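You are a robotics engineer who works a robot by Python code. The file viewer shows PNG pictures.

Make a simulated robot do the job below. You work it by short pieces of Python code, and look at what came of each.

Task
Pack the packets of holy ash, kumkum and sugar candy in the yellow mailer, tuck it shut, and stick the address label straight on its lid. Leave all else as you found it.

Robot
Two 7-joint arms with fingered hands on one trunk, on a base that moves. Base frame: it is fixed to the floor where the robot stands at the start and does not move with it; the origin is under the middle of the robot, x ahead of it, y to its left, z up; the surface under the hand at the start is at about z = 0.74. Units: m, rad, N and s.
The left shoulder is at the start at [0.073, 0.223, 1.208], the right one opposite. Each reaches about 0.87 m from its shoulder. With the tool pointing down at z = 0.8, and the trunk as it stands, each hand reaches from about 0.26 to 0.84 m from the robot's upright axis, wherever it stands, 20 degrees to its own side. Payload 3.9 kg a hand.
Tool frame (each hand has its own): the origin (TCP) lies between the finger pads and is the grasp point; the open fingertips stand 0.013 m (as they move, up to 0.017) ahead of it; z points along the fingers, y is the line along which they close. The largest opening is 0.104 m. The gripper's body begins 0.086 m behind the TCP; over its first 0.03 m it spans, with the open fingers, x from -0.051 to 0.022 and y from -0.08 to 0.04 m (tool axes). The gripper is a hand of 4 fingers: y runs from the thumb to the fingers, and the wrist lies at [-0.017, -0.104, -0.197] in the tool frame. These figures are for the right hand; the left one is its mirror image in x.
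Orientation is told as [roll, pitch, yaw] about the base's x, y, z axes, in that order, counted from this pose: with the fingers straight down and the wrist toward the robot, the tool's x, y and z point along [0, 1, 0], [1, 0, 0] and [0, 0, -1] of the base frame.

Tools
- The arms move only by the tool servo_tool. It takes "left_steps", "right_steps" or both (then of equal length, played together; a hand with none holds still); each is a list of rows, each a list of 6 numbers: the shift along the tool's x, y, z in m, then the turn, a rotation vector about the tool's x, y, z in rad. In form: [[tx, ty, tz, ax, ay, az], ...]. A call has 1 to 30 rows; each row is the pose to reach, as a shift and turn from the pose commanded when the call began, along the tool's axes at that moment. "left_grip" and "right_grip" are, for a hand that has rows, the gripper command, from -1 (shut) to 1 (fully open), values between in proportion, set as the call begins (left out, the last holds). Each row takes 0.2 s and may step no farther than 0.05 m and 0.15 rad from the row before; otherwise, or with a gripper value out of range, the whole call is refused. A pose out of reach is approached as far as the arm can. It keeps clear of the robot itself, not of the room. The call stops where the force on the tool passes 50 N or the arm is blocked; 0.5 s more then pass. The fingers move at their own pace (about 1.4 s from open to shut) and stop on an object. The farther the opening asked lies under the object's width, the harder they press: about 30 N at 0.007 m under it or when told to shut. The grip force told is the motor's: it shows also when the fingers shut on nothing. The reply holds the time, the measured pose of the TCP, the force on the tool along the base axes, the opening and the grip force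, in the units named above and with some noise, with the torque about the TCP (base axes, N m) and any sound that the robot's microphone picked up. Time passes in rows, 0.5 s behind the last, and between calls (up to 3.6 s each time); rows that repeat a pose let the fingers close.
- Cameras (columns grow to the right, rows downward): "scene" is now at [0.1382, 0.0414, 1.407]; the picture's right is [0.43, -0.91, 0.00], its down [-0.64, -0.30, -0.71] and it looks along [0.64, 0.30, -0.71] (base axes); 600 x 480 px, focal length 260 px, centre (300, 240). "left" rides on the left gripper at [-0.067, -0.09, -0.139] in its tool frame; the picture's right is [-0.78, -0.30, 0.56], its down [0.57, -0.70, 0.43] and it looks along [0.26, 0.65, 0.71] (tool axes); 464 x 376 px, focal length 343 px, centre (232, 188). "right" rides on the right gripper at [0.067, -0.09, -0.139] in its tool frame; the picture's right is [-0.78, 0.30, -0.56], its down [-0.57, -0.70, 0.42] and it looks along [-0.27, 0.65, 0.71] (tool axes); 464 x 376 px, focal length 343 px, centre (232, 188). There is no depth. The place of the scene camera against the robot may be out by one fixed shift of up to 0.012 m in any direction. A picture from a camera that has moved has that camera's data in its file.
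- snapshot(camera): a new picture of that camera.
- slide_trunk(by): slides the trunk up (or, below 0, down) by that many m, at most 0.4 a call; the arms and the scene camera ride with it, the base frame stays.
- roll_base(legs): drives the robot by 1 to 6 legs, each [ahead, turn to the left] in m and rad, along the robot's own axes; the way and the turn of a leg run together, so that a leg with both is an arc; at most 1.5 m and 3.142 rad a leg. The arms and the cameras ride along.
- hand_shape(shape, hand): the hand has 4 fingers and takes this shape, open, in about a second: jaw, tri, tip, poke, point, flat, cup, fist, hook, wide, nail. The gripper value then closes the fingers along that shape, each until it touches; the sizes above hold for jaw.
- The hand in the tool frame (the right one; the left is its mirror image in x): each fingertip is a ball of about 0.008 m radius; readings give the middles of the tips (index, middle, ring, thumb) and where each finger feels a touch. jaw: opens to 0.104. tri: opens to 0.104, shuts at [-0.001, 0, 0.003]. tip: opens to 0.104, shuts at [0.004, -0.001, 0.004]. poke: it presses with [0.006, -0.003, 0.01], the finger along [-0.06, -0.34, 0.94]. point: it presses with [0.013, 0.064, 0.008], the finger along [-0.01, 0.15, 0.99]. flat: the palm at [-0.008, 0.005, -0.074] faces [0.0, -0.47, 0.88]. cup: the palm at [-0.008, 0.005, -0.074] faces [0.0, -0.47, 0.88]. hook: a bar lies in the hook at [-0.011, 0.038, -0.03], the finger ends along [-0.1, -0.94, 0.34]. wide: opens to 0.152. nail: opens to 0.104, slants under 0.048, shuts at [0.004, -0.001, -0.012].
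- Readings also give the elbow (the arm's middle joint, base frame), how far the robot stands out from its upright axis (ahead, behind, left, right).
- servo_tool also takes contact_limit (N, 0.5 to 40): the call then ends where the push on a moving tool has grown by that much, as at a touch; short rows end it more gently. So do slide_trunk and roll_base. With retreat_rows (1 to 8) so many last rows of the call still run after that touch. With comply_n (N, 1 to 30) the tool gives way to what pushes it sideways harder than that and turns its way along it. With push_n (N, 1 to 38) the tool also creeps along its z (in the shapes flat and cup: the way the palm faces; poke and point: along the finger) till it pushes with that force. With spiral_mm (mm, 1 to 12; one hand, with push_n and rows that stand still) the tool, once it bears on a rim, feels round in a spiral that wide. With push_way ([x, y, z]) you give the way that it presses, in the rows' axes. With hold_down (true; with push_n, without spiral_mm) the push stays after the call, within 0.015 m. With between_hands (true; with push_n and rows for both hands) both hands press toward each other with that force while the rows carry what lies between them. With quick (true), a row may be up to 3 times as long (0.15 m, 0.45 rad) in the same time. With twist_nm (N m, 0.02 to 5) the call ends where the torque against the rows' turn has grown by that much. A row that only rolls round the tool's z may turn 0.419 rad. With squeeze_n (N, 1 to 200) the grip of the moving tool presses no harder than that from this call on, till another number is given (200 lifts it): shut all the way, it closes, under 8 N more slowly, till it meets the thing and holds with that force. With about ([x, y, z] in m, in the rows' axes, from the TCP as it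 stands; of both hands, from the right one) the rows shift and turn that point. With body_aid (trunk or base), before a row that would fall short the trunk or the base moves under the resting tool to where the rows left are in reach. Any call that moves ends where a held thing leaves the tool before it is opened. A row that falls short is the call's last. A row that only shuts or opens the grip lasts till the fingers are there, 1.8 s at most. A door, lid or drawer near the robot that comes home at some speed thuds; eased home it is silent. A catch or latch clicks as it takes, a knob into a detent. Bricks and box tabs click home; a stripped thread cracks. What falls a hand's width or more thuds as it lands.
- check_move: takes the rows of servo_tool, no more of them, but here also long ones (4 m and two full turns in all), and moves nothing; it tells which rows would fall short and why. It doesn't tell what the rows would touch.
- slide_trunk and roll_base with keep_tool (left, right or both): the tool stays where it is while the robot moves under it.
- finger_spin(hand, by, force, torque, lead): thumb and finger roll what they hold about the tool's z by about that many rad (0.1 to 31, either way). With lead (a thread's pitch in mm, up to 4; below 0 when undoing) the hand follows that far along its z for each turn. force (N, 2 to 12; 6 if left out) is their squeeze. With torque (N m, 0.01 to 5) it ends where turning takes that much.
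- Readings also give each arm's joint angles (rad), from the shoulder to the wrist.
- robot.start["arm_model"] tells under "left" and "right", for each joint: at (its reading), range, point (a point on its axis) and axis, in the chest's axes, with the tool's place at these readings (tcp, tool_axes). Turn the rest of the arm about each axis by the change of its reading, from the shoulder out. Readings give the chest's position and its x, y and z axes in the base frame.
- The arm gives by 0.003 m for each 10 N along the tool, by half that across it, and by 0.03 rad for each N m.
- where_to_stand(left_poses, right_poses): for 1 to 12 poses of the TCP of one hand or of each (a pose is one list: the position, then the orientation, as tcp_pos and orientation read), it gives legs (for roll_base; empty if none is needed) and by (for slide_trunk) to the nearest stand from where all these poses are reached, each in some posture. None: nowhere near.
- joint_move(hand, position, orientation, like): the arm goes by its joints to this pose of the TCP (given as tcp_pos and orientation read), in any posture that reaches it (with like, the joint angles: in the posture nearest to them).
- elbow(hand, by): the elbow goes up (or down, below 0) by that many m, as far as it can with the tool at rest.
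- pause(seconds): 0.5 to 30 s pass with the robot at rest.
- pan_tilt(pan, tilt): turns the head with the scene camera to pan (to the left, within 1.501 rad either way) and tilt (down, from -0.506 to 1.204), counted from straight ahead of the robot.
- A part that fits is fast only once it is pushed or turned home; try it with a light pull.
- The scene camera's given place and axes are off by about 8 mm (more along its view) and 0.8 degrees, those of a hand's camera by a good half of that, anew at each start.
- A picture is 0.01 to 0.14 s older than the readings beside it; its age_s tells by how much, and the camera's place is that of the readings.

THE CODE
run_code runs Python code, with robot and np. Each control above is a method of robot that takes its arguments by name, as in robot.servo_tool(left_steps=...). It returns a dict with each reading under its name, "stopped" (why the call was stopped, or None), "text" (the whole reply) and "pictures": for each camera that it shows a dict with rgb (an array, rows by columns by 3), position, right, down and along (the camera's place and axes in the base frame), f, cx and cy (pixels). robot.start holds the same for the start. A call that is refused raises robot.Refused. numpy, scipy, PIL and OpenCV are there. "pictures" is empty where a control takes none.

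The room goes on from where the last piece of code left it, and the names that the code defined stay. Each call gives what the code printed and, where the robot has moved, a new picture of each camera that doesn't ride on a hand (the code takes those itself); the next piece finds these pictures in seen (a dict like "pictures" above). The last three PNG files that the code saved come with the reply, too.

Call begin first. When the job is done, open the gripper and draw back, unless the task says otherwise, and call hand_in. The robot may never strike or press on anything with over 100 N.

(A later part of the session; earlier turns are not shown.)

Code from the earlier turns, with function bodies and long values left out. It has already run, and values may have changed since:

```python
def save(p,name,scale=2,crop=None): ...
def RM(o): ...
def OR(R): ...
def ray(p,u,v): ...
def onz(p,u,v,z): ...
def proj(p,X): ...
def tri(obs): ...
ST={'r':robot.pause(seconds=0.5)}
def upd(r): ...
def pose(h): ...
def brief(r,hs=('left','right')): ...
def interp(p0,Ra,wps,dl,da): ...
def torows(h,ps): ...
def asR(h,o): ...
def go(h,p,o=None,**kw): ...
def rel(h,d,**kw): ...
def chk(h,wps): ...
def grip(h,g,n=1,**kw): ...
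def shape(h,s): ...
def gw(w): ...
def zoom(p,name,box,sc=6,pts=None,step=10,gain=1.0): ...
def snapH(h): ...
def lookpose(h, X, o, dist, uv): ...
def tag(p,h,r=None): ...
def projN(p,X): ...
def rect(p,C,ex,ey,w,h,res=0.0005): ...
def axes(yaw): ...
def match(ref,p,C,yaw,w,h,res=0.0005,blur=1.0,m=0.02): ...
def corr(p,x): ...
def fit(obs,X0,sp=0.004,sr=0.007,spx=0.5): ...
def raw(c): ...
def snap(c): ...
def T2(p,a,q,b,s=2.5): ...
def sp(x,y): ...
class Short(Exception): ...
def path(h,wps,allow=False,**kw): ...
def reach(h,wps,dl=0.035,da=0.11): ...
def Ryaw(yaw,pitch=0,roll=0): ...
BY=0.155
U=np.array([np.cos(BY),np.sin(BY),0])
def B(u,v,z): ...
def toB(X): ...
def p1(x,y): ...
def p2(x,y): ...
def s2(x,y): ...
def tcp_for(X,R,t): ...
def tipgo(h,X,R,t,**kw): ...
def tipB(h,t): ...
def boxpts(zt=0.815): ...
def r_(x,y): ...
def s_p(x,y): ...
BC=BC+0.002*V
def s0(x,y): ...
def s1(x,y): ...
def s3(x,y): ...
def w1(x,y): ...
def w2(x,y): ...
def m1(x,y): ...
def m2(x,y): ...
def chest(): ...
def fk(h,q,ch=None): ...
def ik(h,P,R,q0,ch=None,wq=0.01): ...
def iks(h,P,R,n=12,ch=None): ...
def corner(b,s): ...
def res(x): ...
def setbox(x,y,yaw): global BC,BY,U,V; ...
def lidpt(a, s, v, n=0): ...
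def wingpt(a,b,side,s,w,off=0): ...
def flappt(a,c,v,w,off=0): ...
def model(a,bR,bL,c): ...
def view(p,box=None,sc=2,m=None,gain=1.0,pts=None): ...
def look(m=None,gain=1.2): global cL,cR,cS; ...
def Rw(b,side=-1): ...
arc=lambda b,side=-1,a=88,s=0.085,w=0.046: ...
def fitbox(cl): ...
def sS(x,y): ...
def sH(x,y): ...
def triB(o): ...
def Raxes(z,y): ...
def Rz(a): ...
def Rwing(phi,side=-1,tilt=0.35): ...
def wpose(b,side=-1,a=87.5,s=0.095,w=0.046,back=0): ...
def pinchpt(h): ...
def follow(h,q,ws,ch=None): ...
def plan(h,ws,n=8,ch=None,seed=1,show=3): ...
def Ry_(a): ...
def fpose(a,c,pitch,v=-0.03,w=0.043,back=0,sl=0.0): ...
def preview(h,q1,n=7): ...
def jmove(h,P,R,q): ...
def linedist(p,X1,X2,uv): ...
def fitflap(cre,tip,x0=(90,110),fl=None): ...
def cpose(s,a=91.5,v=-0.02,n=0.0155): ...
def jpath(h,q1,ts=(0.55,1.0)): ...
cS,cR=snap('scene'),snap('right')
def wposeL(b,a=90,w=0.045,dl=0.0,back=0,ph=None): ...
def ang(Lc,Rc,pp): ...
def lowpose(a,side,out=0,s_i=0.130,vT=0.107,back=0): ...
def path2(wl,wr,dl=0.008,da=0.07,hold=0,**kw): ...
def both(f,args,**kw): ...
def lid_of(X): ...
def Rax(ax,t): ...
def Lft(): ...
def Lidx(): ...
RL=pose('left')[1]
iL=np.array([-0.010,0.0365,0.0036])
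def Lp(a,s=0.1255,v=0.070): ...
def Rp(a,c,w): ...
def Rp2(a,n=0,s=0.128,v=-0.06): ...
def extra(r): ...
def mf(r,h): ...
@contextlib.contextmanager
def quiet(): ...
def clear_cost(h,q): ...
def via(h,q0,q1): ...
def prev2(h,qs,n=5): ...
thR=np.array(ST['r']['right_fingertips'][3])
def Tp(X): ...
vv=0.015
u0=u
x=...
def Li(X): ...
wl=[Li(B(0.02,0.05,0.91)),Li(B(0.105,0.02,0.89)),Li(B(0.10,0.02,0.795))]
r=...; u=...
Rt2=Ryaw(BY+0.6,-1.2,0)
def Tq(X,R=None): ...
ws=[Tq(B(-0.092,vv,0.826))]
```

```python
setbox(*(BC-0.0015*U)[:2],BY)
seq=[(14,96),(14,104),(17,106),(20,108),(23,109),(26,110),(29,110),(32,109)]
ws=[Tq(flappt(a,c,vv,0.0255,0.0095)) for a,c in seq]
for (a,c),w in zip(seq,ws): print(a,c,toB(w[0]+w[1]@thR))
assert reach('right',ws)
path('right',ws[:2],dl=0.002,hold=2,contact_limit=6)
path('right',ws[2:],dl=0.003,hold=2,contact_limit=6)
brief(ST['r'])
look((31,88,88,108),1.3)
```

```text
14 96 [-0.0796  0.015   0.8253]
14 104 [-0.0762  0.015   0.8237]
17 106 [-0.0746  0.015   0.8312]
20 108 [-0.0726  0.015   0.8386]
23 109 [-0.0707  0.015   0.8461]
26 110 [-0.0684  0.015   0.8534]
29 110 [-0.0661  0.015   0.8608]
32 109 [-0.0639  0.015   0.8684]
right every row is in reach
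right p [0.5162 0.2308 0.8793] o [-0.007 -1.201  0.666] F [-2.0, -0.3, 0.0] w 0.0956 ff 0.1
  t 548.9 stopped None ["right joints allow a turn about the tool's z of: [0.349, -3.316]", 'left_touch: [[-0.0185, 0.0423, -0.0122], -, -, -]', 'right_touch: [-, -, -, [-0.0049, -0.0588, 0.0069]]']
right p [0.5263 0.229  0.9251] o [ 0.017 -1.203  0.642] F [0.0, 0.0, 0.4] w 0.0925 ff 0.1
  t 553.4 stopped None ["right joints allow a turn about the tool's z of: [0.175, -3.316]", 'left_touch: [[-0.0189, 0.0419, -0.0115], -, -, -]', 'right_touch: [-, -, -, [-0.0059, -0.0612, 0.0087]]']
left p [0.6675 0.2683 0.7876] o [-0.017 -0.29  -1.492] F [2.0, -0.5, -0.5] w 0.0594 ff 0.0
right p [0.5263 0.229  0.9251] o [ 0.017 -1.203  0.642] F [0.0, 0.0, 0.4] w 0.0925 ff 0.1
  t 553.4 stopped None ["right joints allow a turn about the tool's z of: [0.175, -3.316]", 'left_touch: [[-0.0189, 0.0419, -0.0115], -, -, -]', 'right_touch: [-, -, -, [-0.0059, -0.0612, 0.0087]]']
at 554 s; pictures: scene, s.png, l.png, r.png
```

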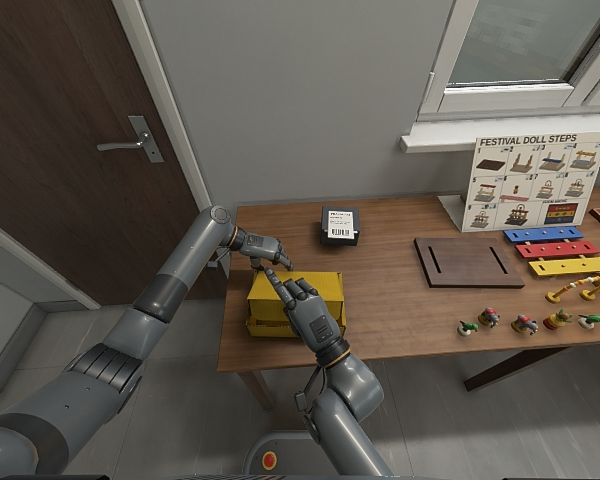

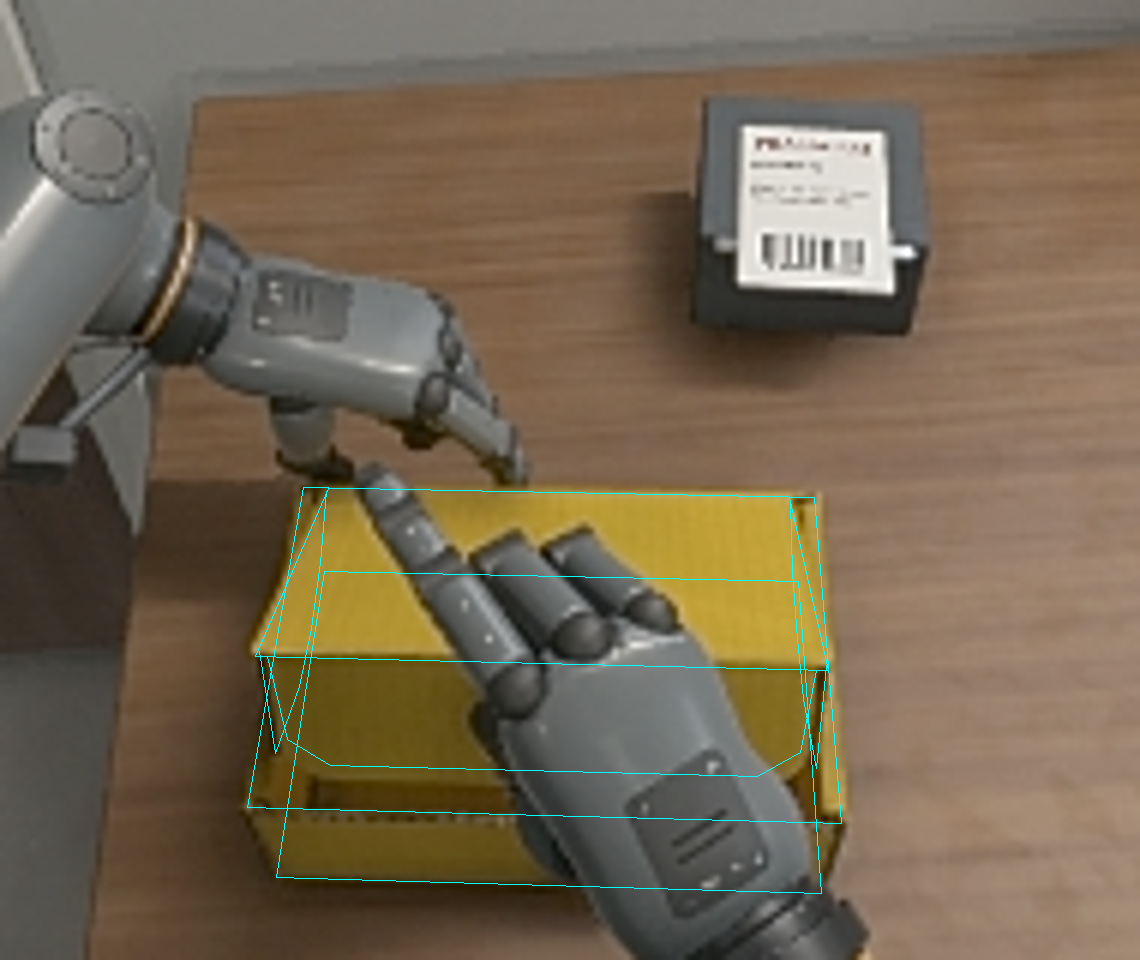

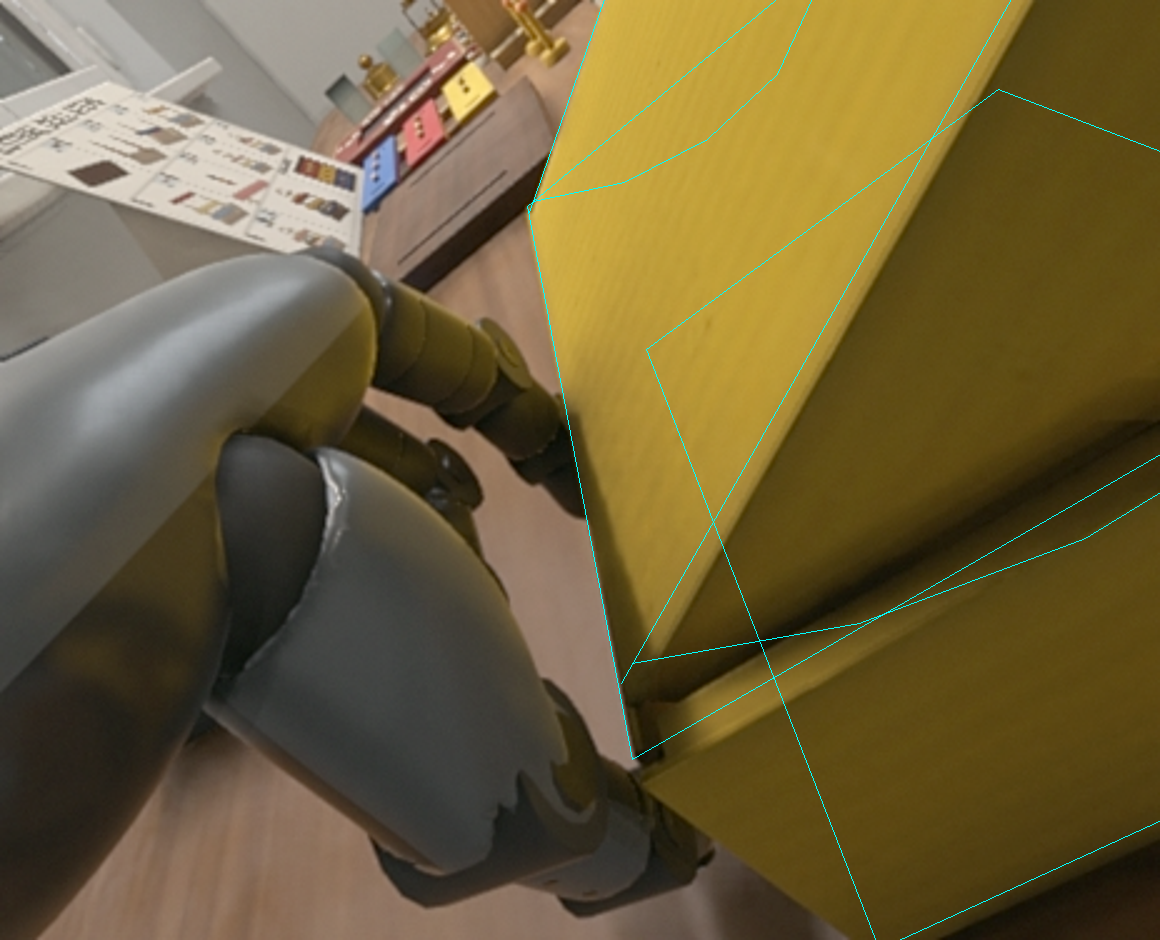

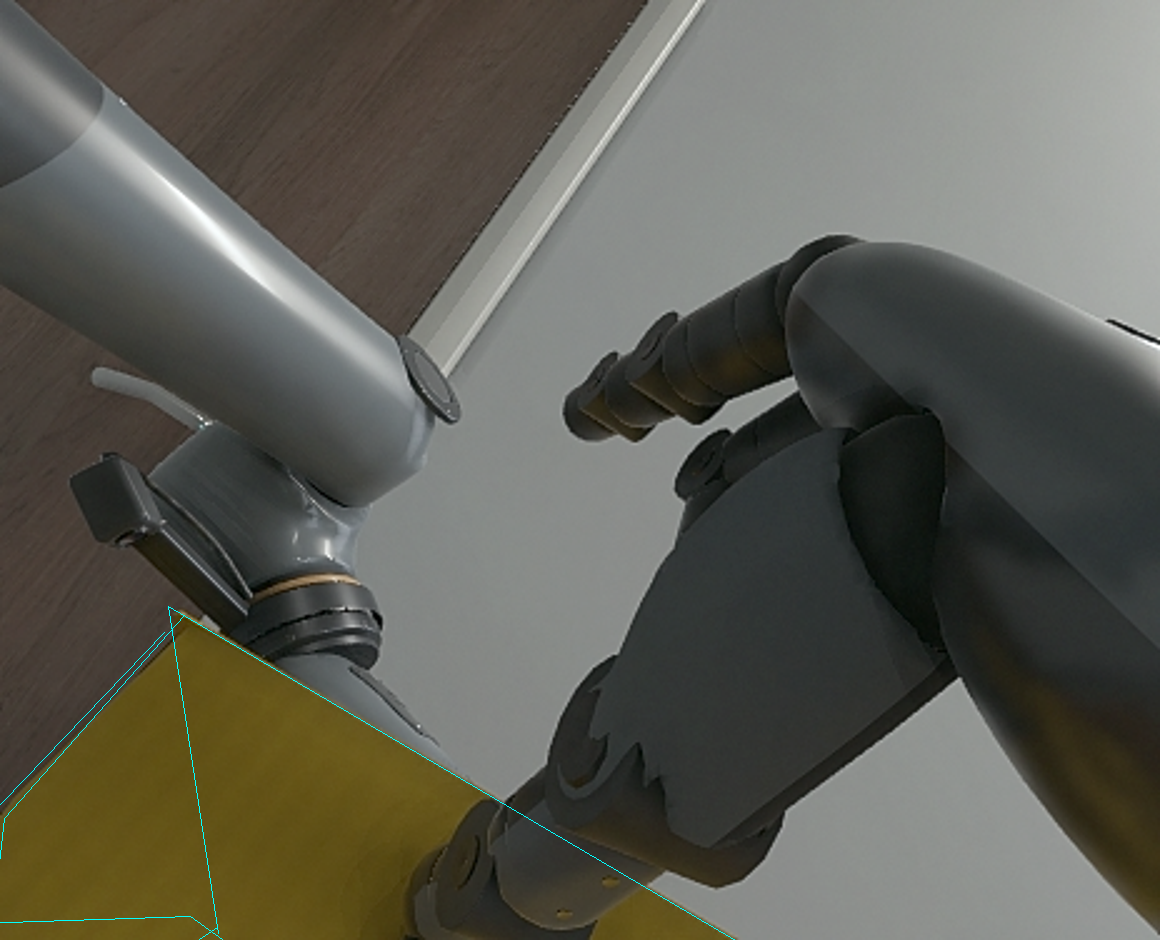

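```python
ws=[Tq(flappt(32,c,vv,0.0255,0.0095)) for c in (102,95,85)]+[Tq(B(-0.11,vv,0.868))]
path('right',ws[:3],dl=0.003,hold=1,allow=True)
path('right',ws[3:],dl=0.008,hold=3,allow=True)
look((28,88,88,95),1.3)
```

```text
right p [0.5184 0.2299 0.9341] o [-0.001 -1.199  0.659] F [-0.1, 0.4, 0.2] w 0.1005 ff 0.1
  t 557.3 stopped None ["right joints allow a turn about the tool's z of: [0.175, -3.316]", 'left_touch: [[-0.0188, 0.0425, -0.0115], -, -, -]']
right p [0.4818 0.2272 0.9244] o [-0.003 -1.199  0.659] F [-0.5, 0.0, 0.1] w 0.1005 ff 0.0
  t 558.9 stopped None ["right joints allow a turn about the tool's z of: [0.175, -3.316]", 'left_touch: [[-0.019, 0.0414, -0.0122], -, -, -]']
at 559 s; pictures: scene, s.png, l.png, r.png
```

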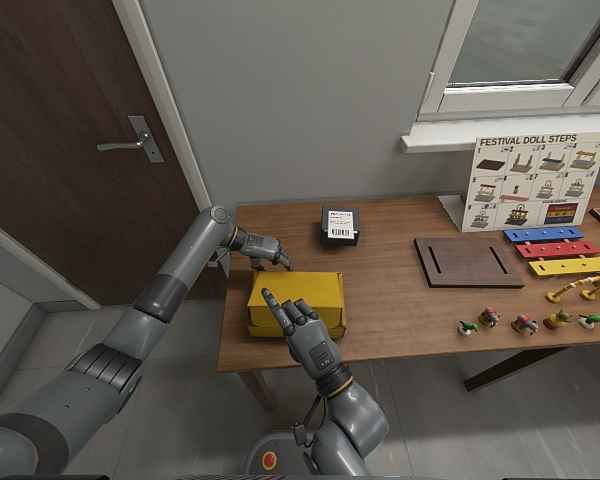

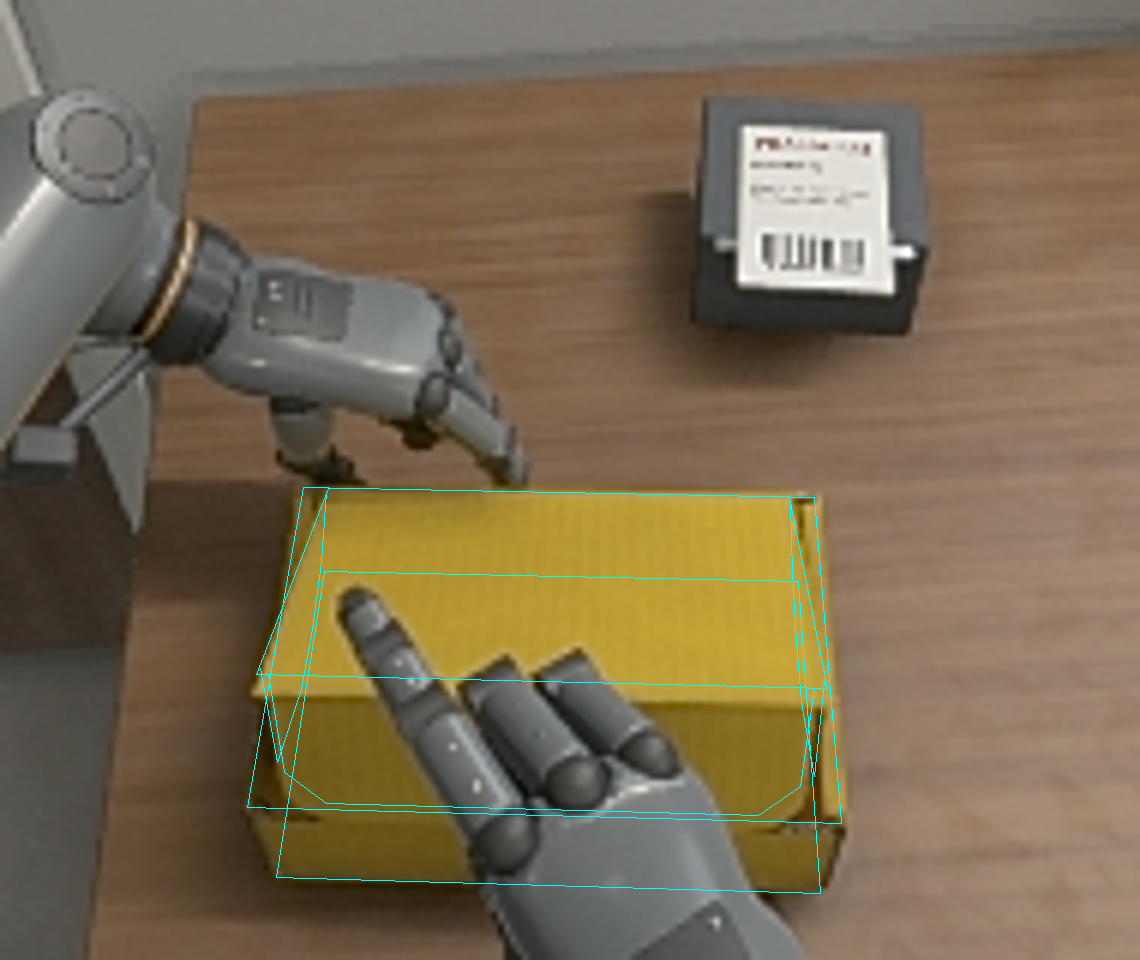

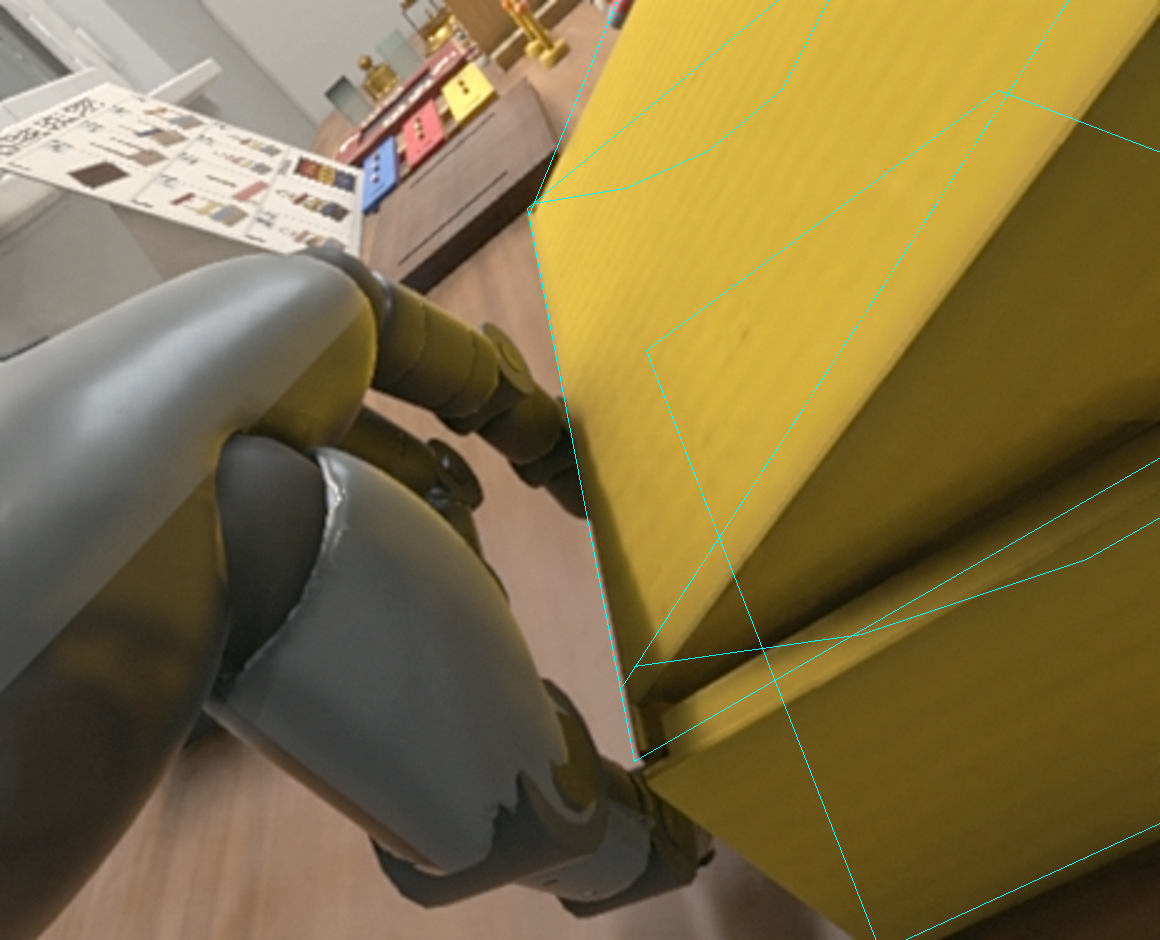

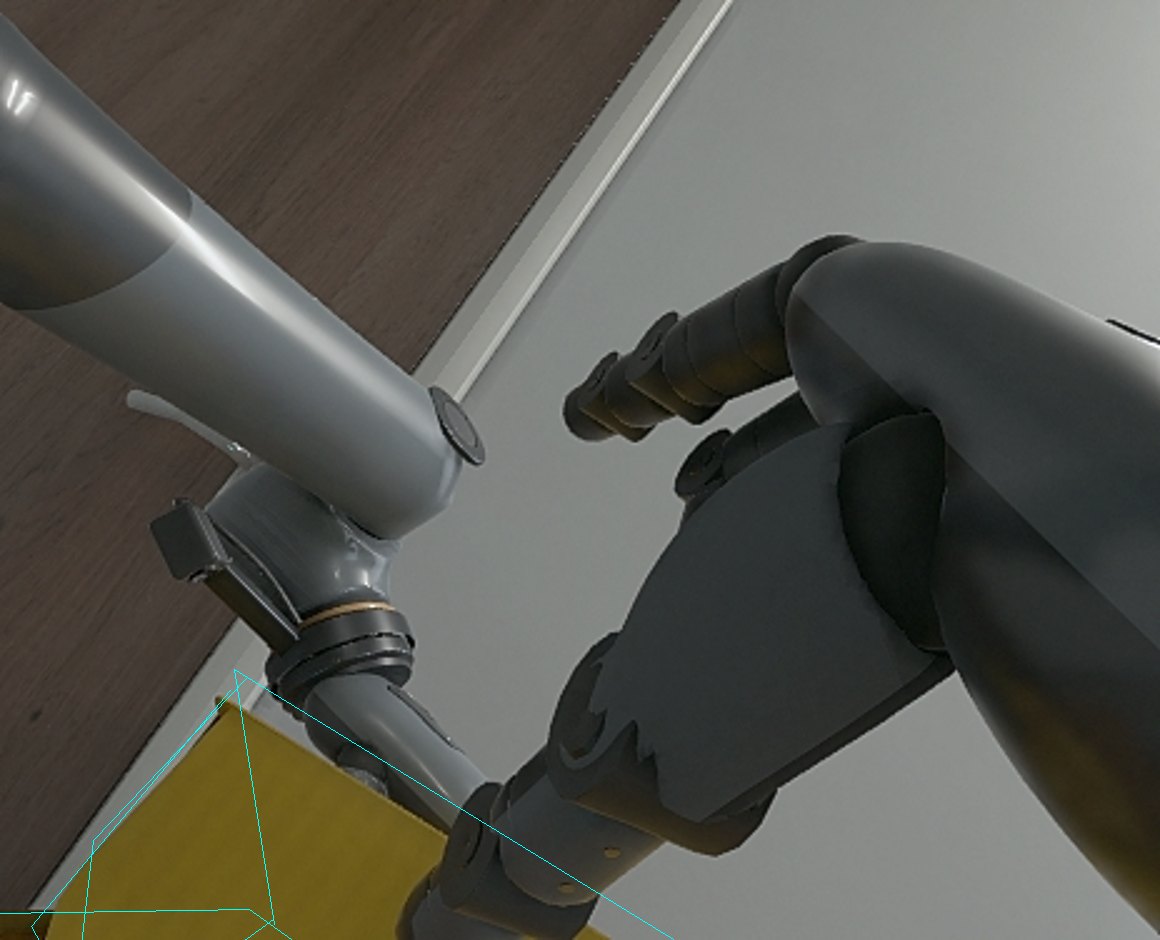

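```python
thR=np.array(ST['r']['right_fingertips'][3]);print(thR)
Rt=Ryaw(BY+0.5,-1.5,0)
ws=[Tp(B(-0.115,0.0,0.83)),Tp(B(-0.10,0.0,0.802))]
assert reach('right',ws+[Tp(B(-0.065,0,0.83))]); path('right',ws,dl=0.012,hold=2)
print(tipB('right',thR),ST['r']['right_joint angles'])
look((24.5,88,88,95),1.3)
view(cR,(0,150,300,376),4,(24.5,88,88,95),1.6,[B(-0.0755,0,0.813),B(-0.0755,0,0.804)]).save('r.png')
```

```text
[ 0.     -0.0597  0.0011]
right every row is in reach
right p [0.4783 0.2032 0.8608] o [ 0.014 -1.5    0.552] F [-0.2, -0.2, 0.6] w 0.1005 ff 0.1
  t 560.8 stopped None ["right joints allow a turn about the tool's z of: [0.524, -5.061]", 'left_touch: [[-0.0189, 0.0424, -0.0118], -, -, -]']
[-0.0999  0.0011  0.8012] [-0.52, 0.202, -0.824, 1.669, 0.044, 1.012, -0.29]
at 561 s; pictures: scene, s.png, l.png, r.png
```

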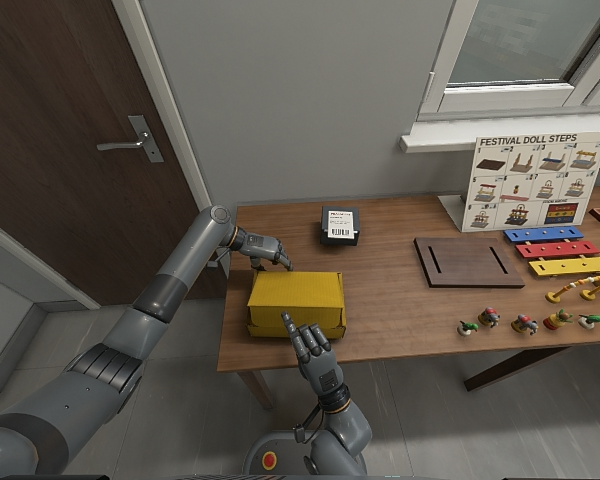

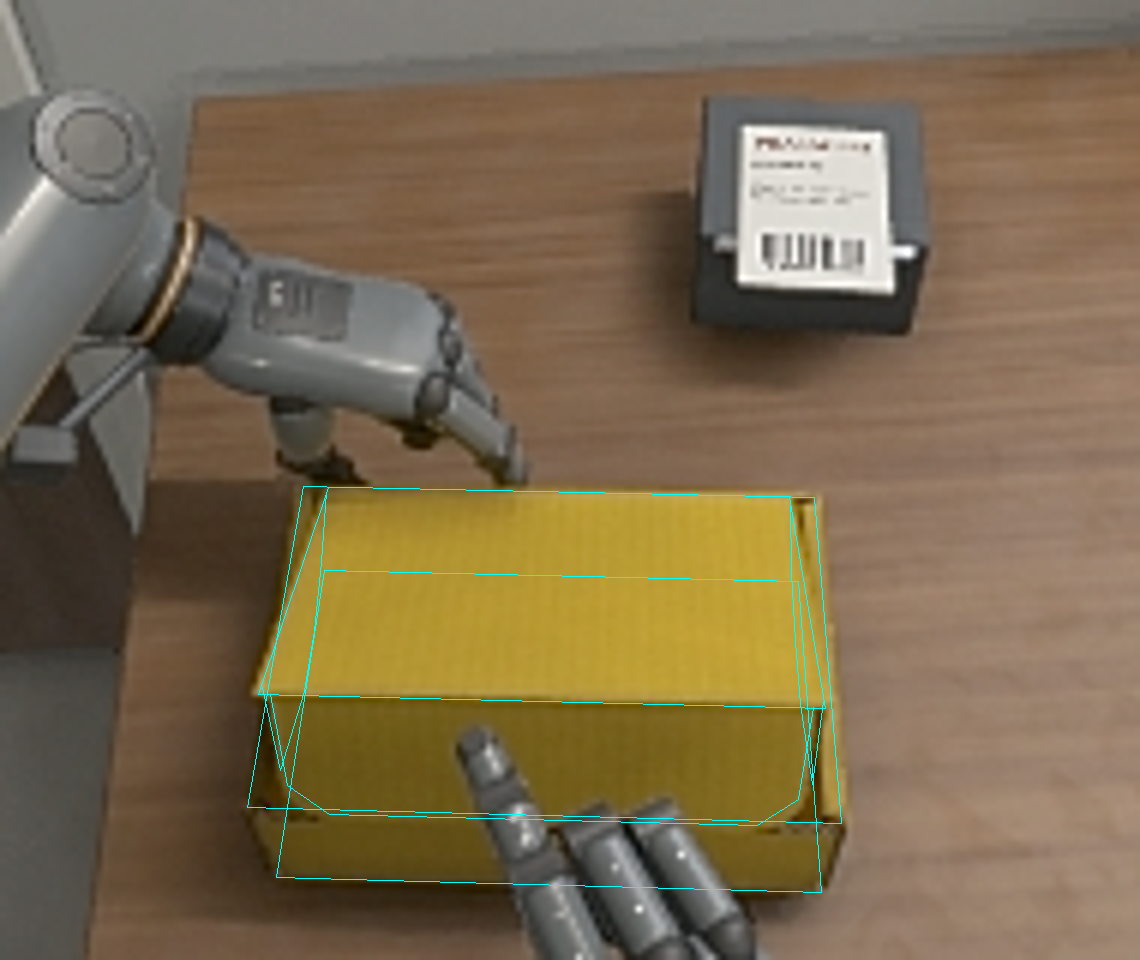

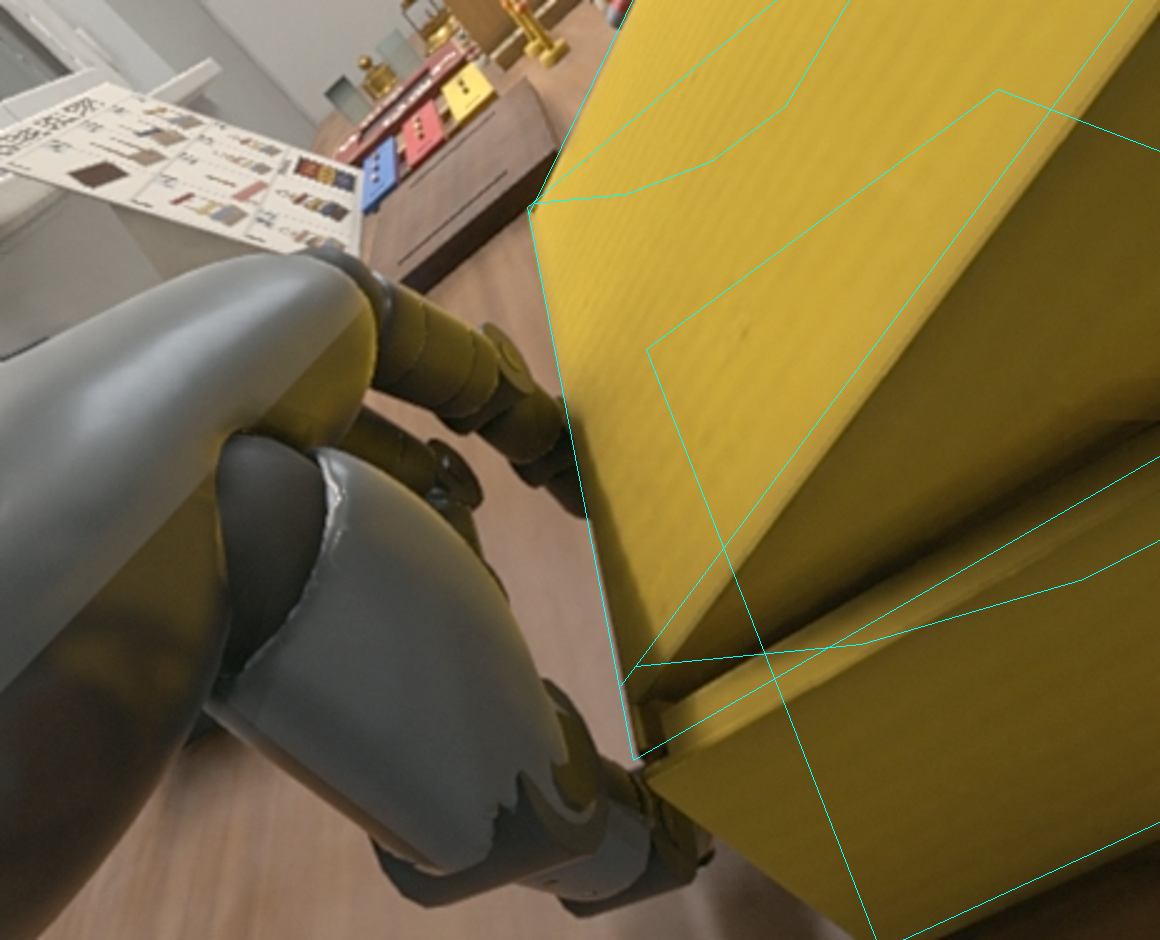

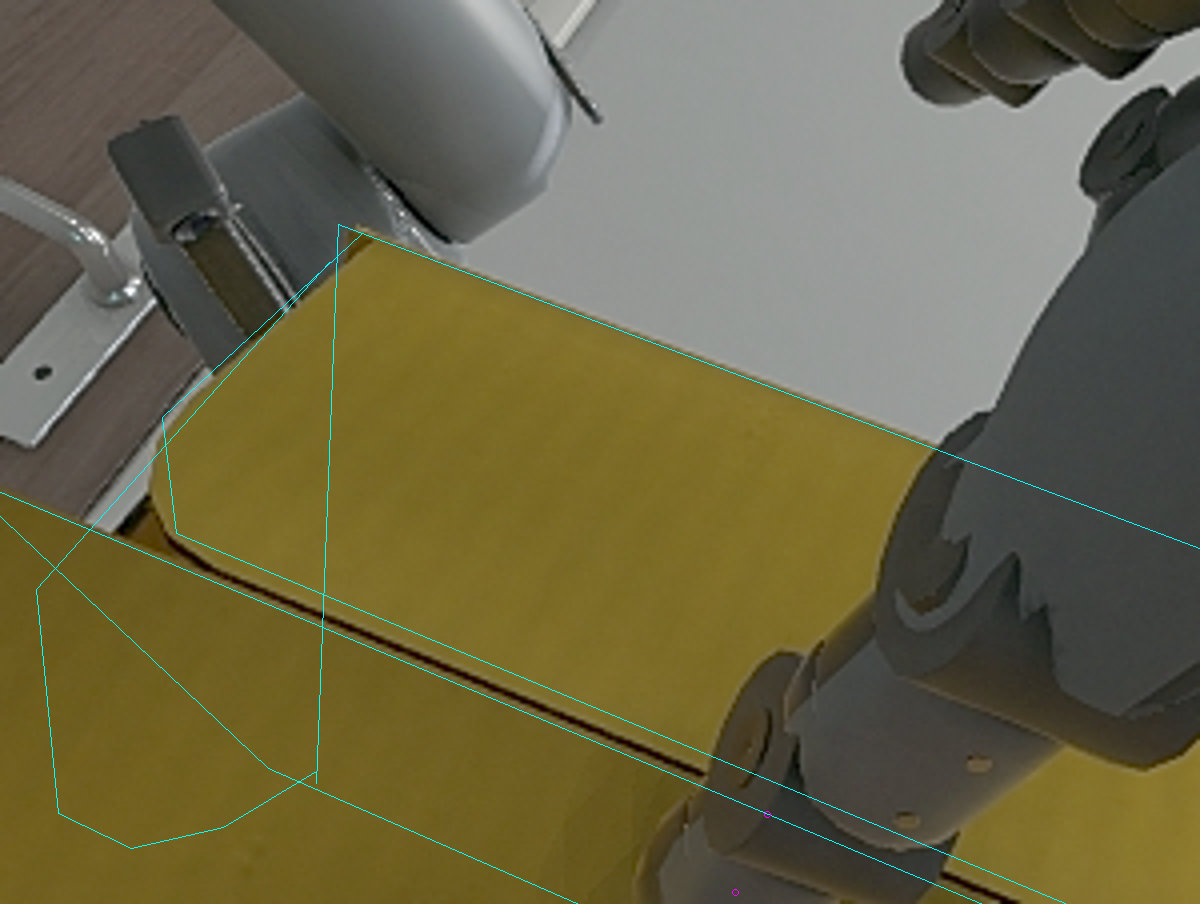

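```python
for u in np.arange(-0.089,-0.078,0.0012):
    with quiet(): r=path('right',[Tp(B(u,0.0,0.8035))],dl=0.004,hold=1)
    if r.get('right_touch'): break
print(round(u,4),tipB('right',thR),mf(r,'right'),r.get('right_touch'))
u0=u
for du,z in ((0,0.807),(0.0005,0.811),(0.002,0.815),(0.0045,0.819),(0.008,0.8225),(0.013,0.825)):
    with quiet(): r=path('right',[Tp(B(u0+du,0.0,z))],dl=0.002,hold=1,contact_limit=4)
    print(tipB('right',thR),r['right_contact_force'],r.get('right_touch'),r['right_fingertips'][3],r['stopped'])
    if r['stopped']: break
look((31,88,88,95),1.3)
view(cR,(0,150,300,376),4,(31,88,88,95),1.6).save('r.png')
```

```text
-0.0854 [-0.0866 -0.0003  0.8028] [-0.7, 0.5, 0.4] [None, None, None, [-0.003, -0.0617, 0.0078]]
[-0.0851 -0.0005  0.8081] [-0.4, 0.3, 0.5] [None, None, None, [-0.0019, -0.0635, 0.0074]] [0.0, -0.0597, 0.0011] None
[-0.0846  0.0001  0.8093] [0.4, 0.5, 0.2] None [-0.0003, -0.0617, 0.0012] None
[-0.0821 -0.0003  0.8163] [0.9, 0.2, -1.6] [None, None, None, [-0.0016, -0.0533, 0.0043]] [0.0001, -0.0609, 0.0016] None
[-0.0817  0.0008  0.8189] [0.4, 0.7, -0.1] [None, None, None, [-0.002, -0.053, 0.0032]] [0.0001, -0.0609, 0.0016] None
[-0.0781 -0.0005  0.823 ] [-0.7, -0.6, 0.3] [None, None, None, [0.0002, -0.0469, 0.0025]] [0.0006, -0.0546, 0.0017] None
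[-0.0726  0.002   0.8241] [-0.1, -1.0, -1.4] [None, None, None, [0.001, -0.0468, -0.0041]] [0.0009, -0.0553, 0.0008] None
at 571 s; pictures: scene, s.png, l.png, r.png
```

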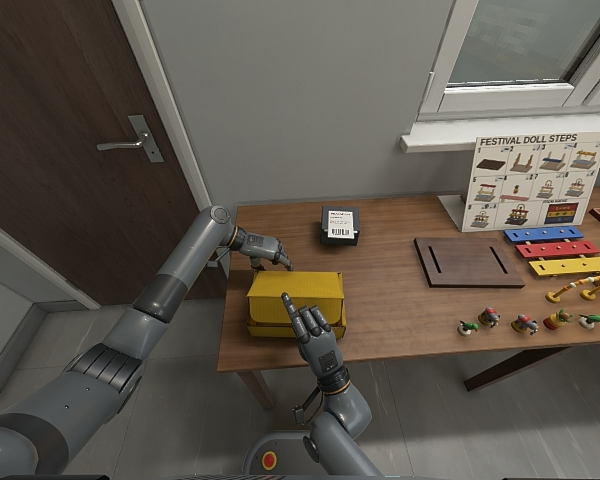

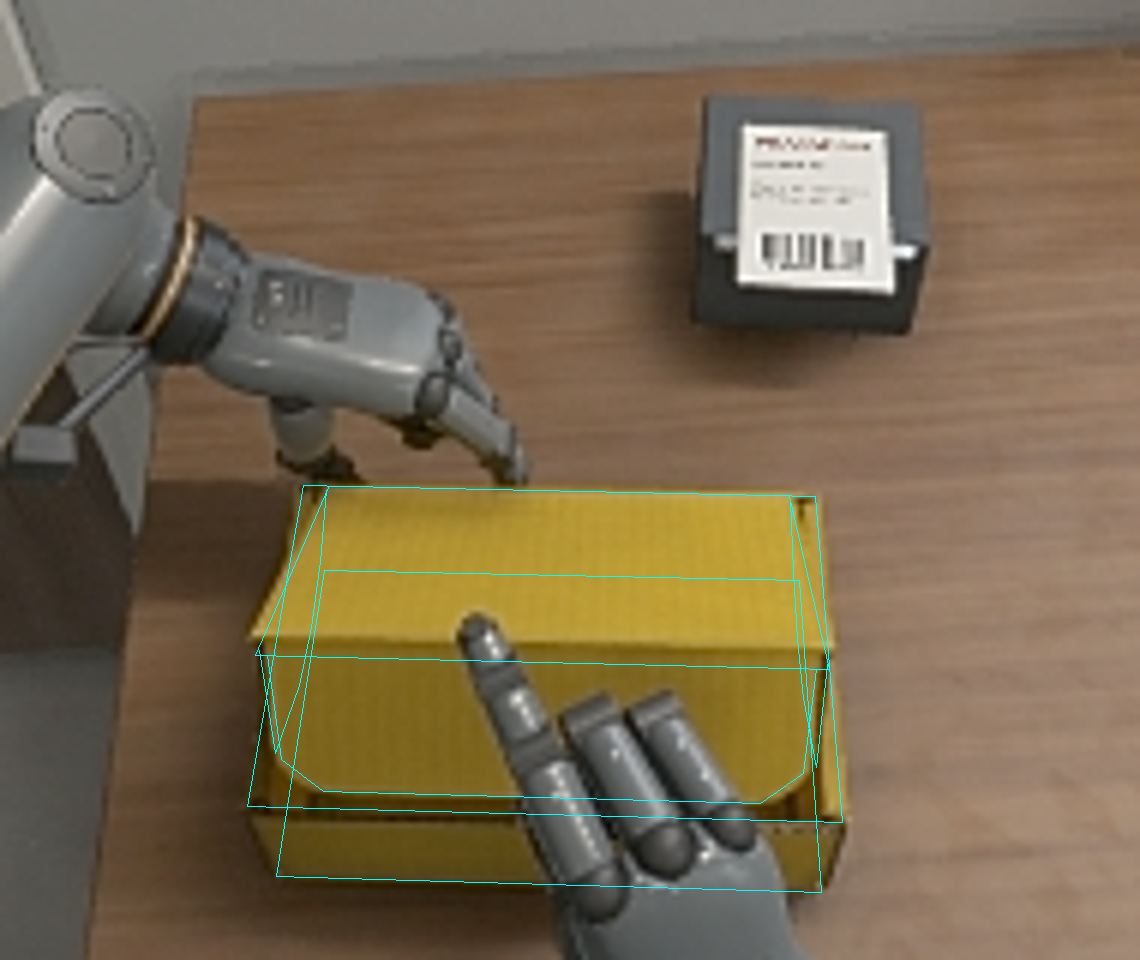

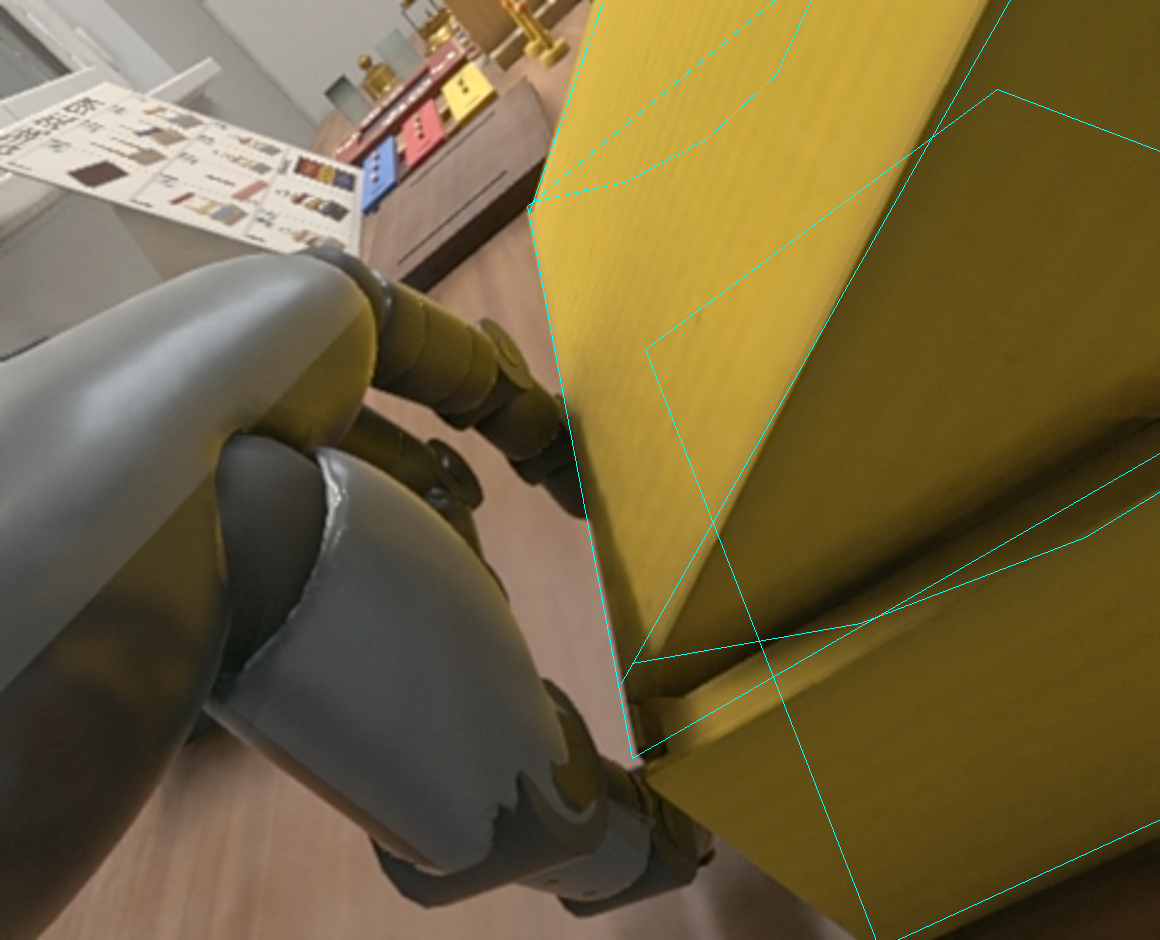

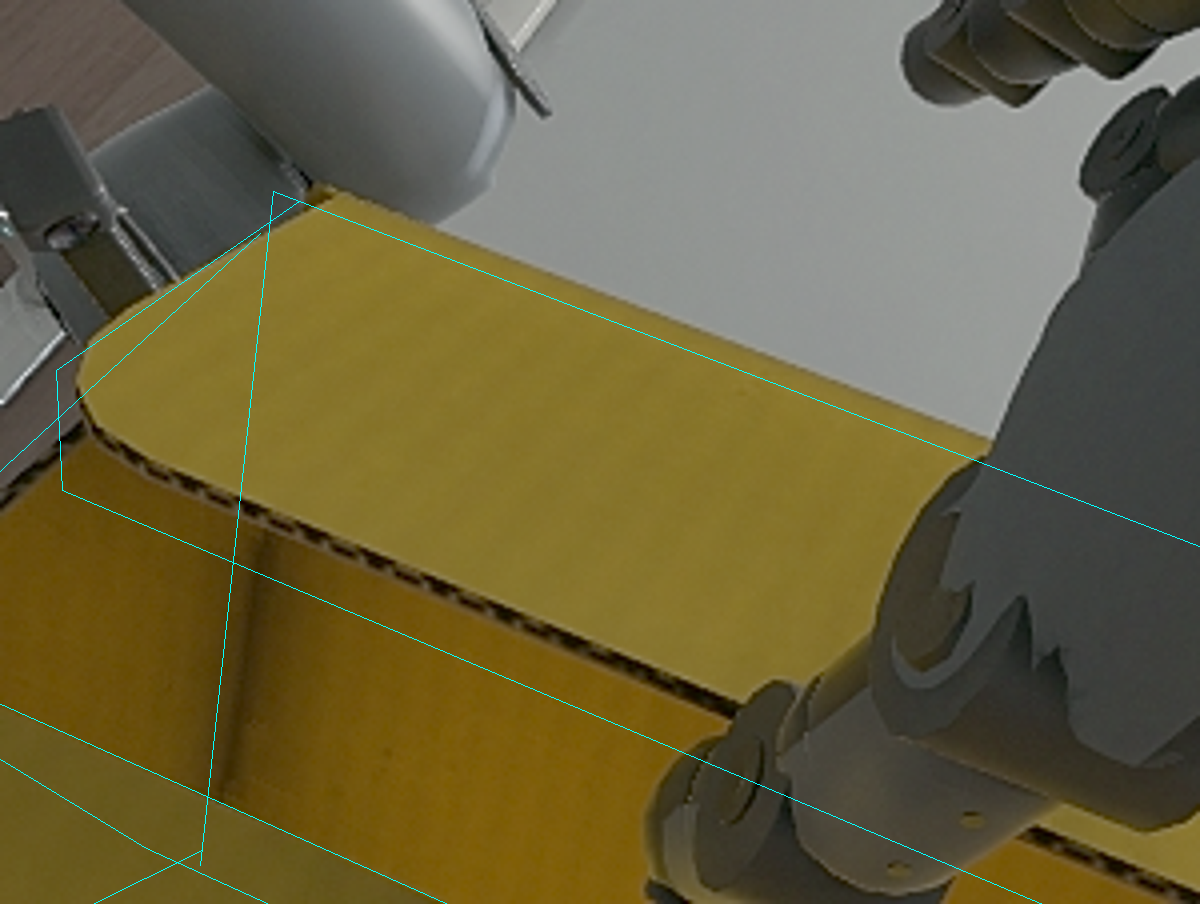

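```python
r=path('right',[Tp(B(-0.065,0.0,0.8245))],dl=0.002,hold=2,contact_limit=4)
def Rth():
    p,R=pose('right');return p+R@np.array(ST['r']['right_fingertips'][3])
print(toB(Rth()),r['right_fingertips'][3])
wl=[Li(B(0.10,0.02,0.80)),Li(B(0.10,0.03,0.89)),Li(B(0.03,0.05,0.925)),Li(lidpt(34,0.125,0.05,-0.03))]
assert reach('left',wl); path('left',wl[:1],dl=0.008,allow=True);path('left',wl[1:],dl=0.025,hold=1)
print(toB(Lidx()),Lft())
look((33.5,88,88,95),1.3)
```

```text
right p [0.5136 0.2017 0.8849] o [-0.035 -1.503  0.596] F [-0.1, -0.4, -0.1] w 0.0917 ff 0.0
  t 574.7 stopped None ["right joints allow a turn about the tool's z of: [0.698, -5.061]", 'left_touch: [[-0.0193, 0.0417, -0.012], -, -, -]']
[-0.0647 -0.002   0.8296] [0.0006, -0.0554, 0.0009]
left every row is in reach
left p [0.679  0.2696 0.7934] o [-0.019 -0.282 -1.494] F [-0.6, 0.6, 0.1] w 0.0597 ff 0.0
  t 575.7 stopped None ["left joints allow a turn about the tool's z of: [2.094, -1.745]"]
left p [0.5681 0.2925 0.9012] o [-0.016 -0.288 -1.491] F [0.5, -0.5, 0.0] w 0.0597 ff 0.0
  t 578.4 stopped None ["left joints allow a turn about the tool's z of: [2.793, -2.443]", 'right_touch: [-, -, -, [-0.0002, -0.0453, -0.015]]']
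[-0.0111  0.0506  0.9076] [[-0.0095  0.036   0.0041]
 [ 0.0109 -0.0035 -0.0461]
 [ 0.0306 -0.0068 -0.0543]
 [ 0.0003 -0.039   0.0032]]
at 579 s; pictures: scene, s.png, l.png, r.png
```

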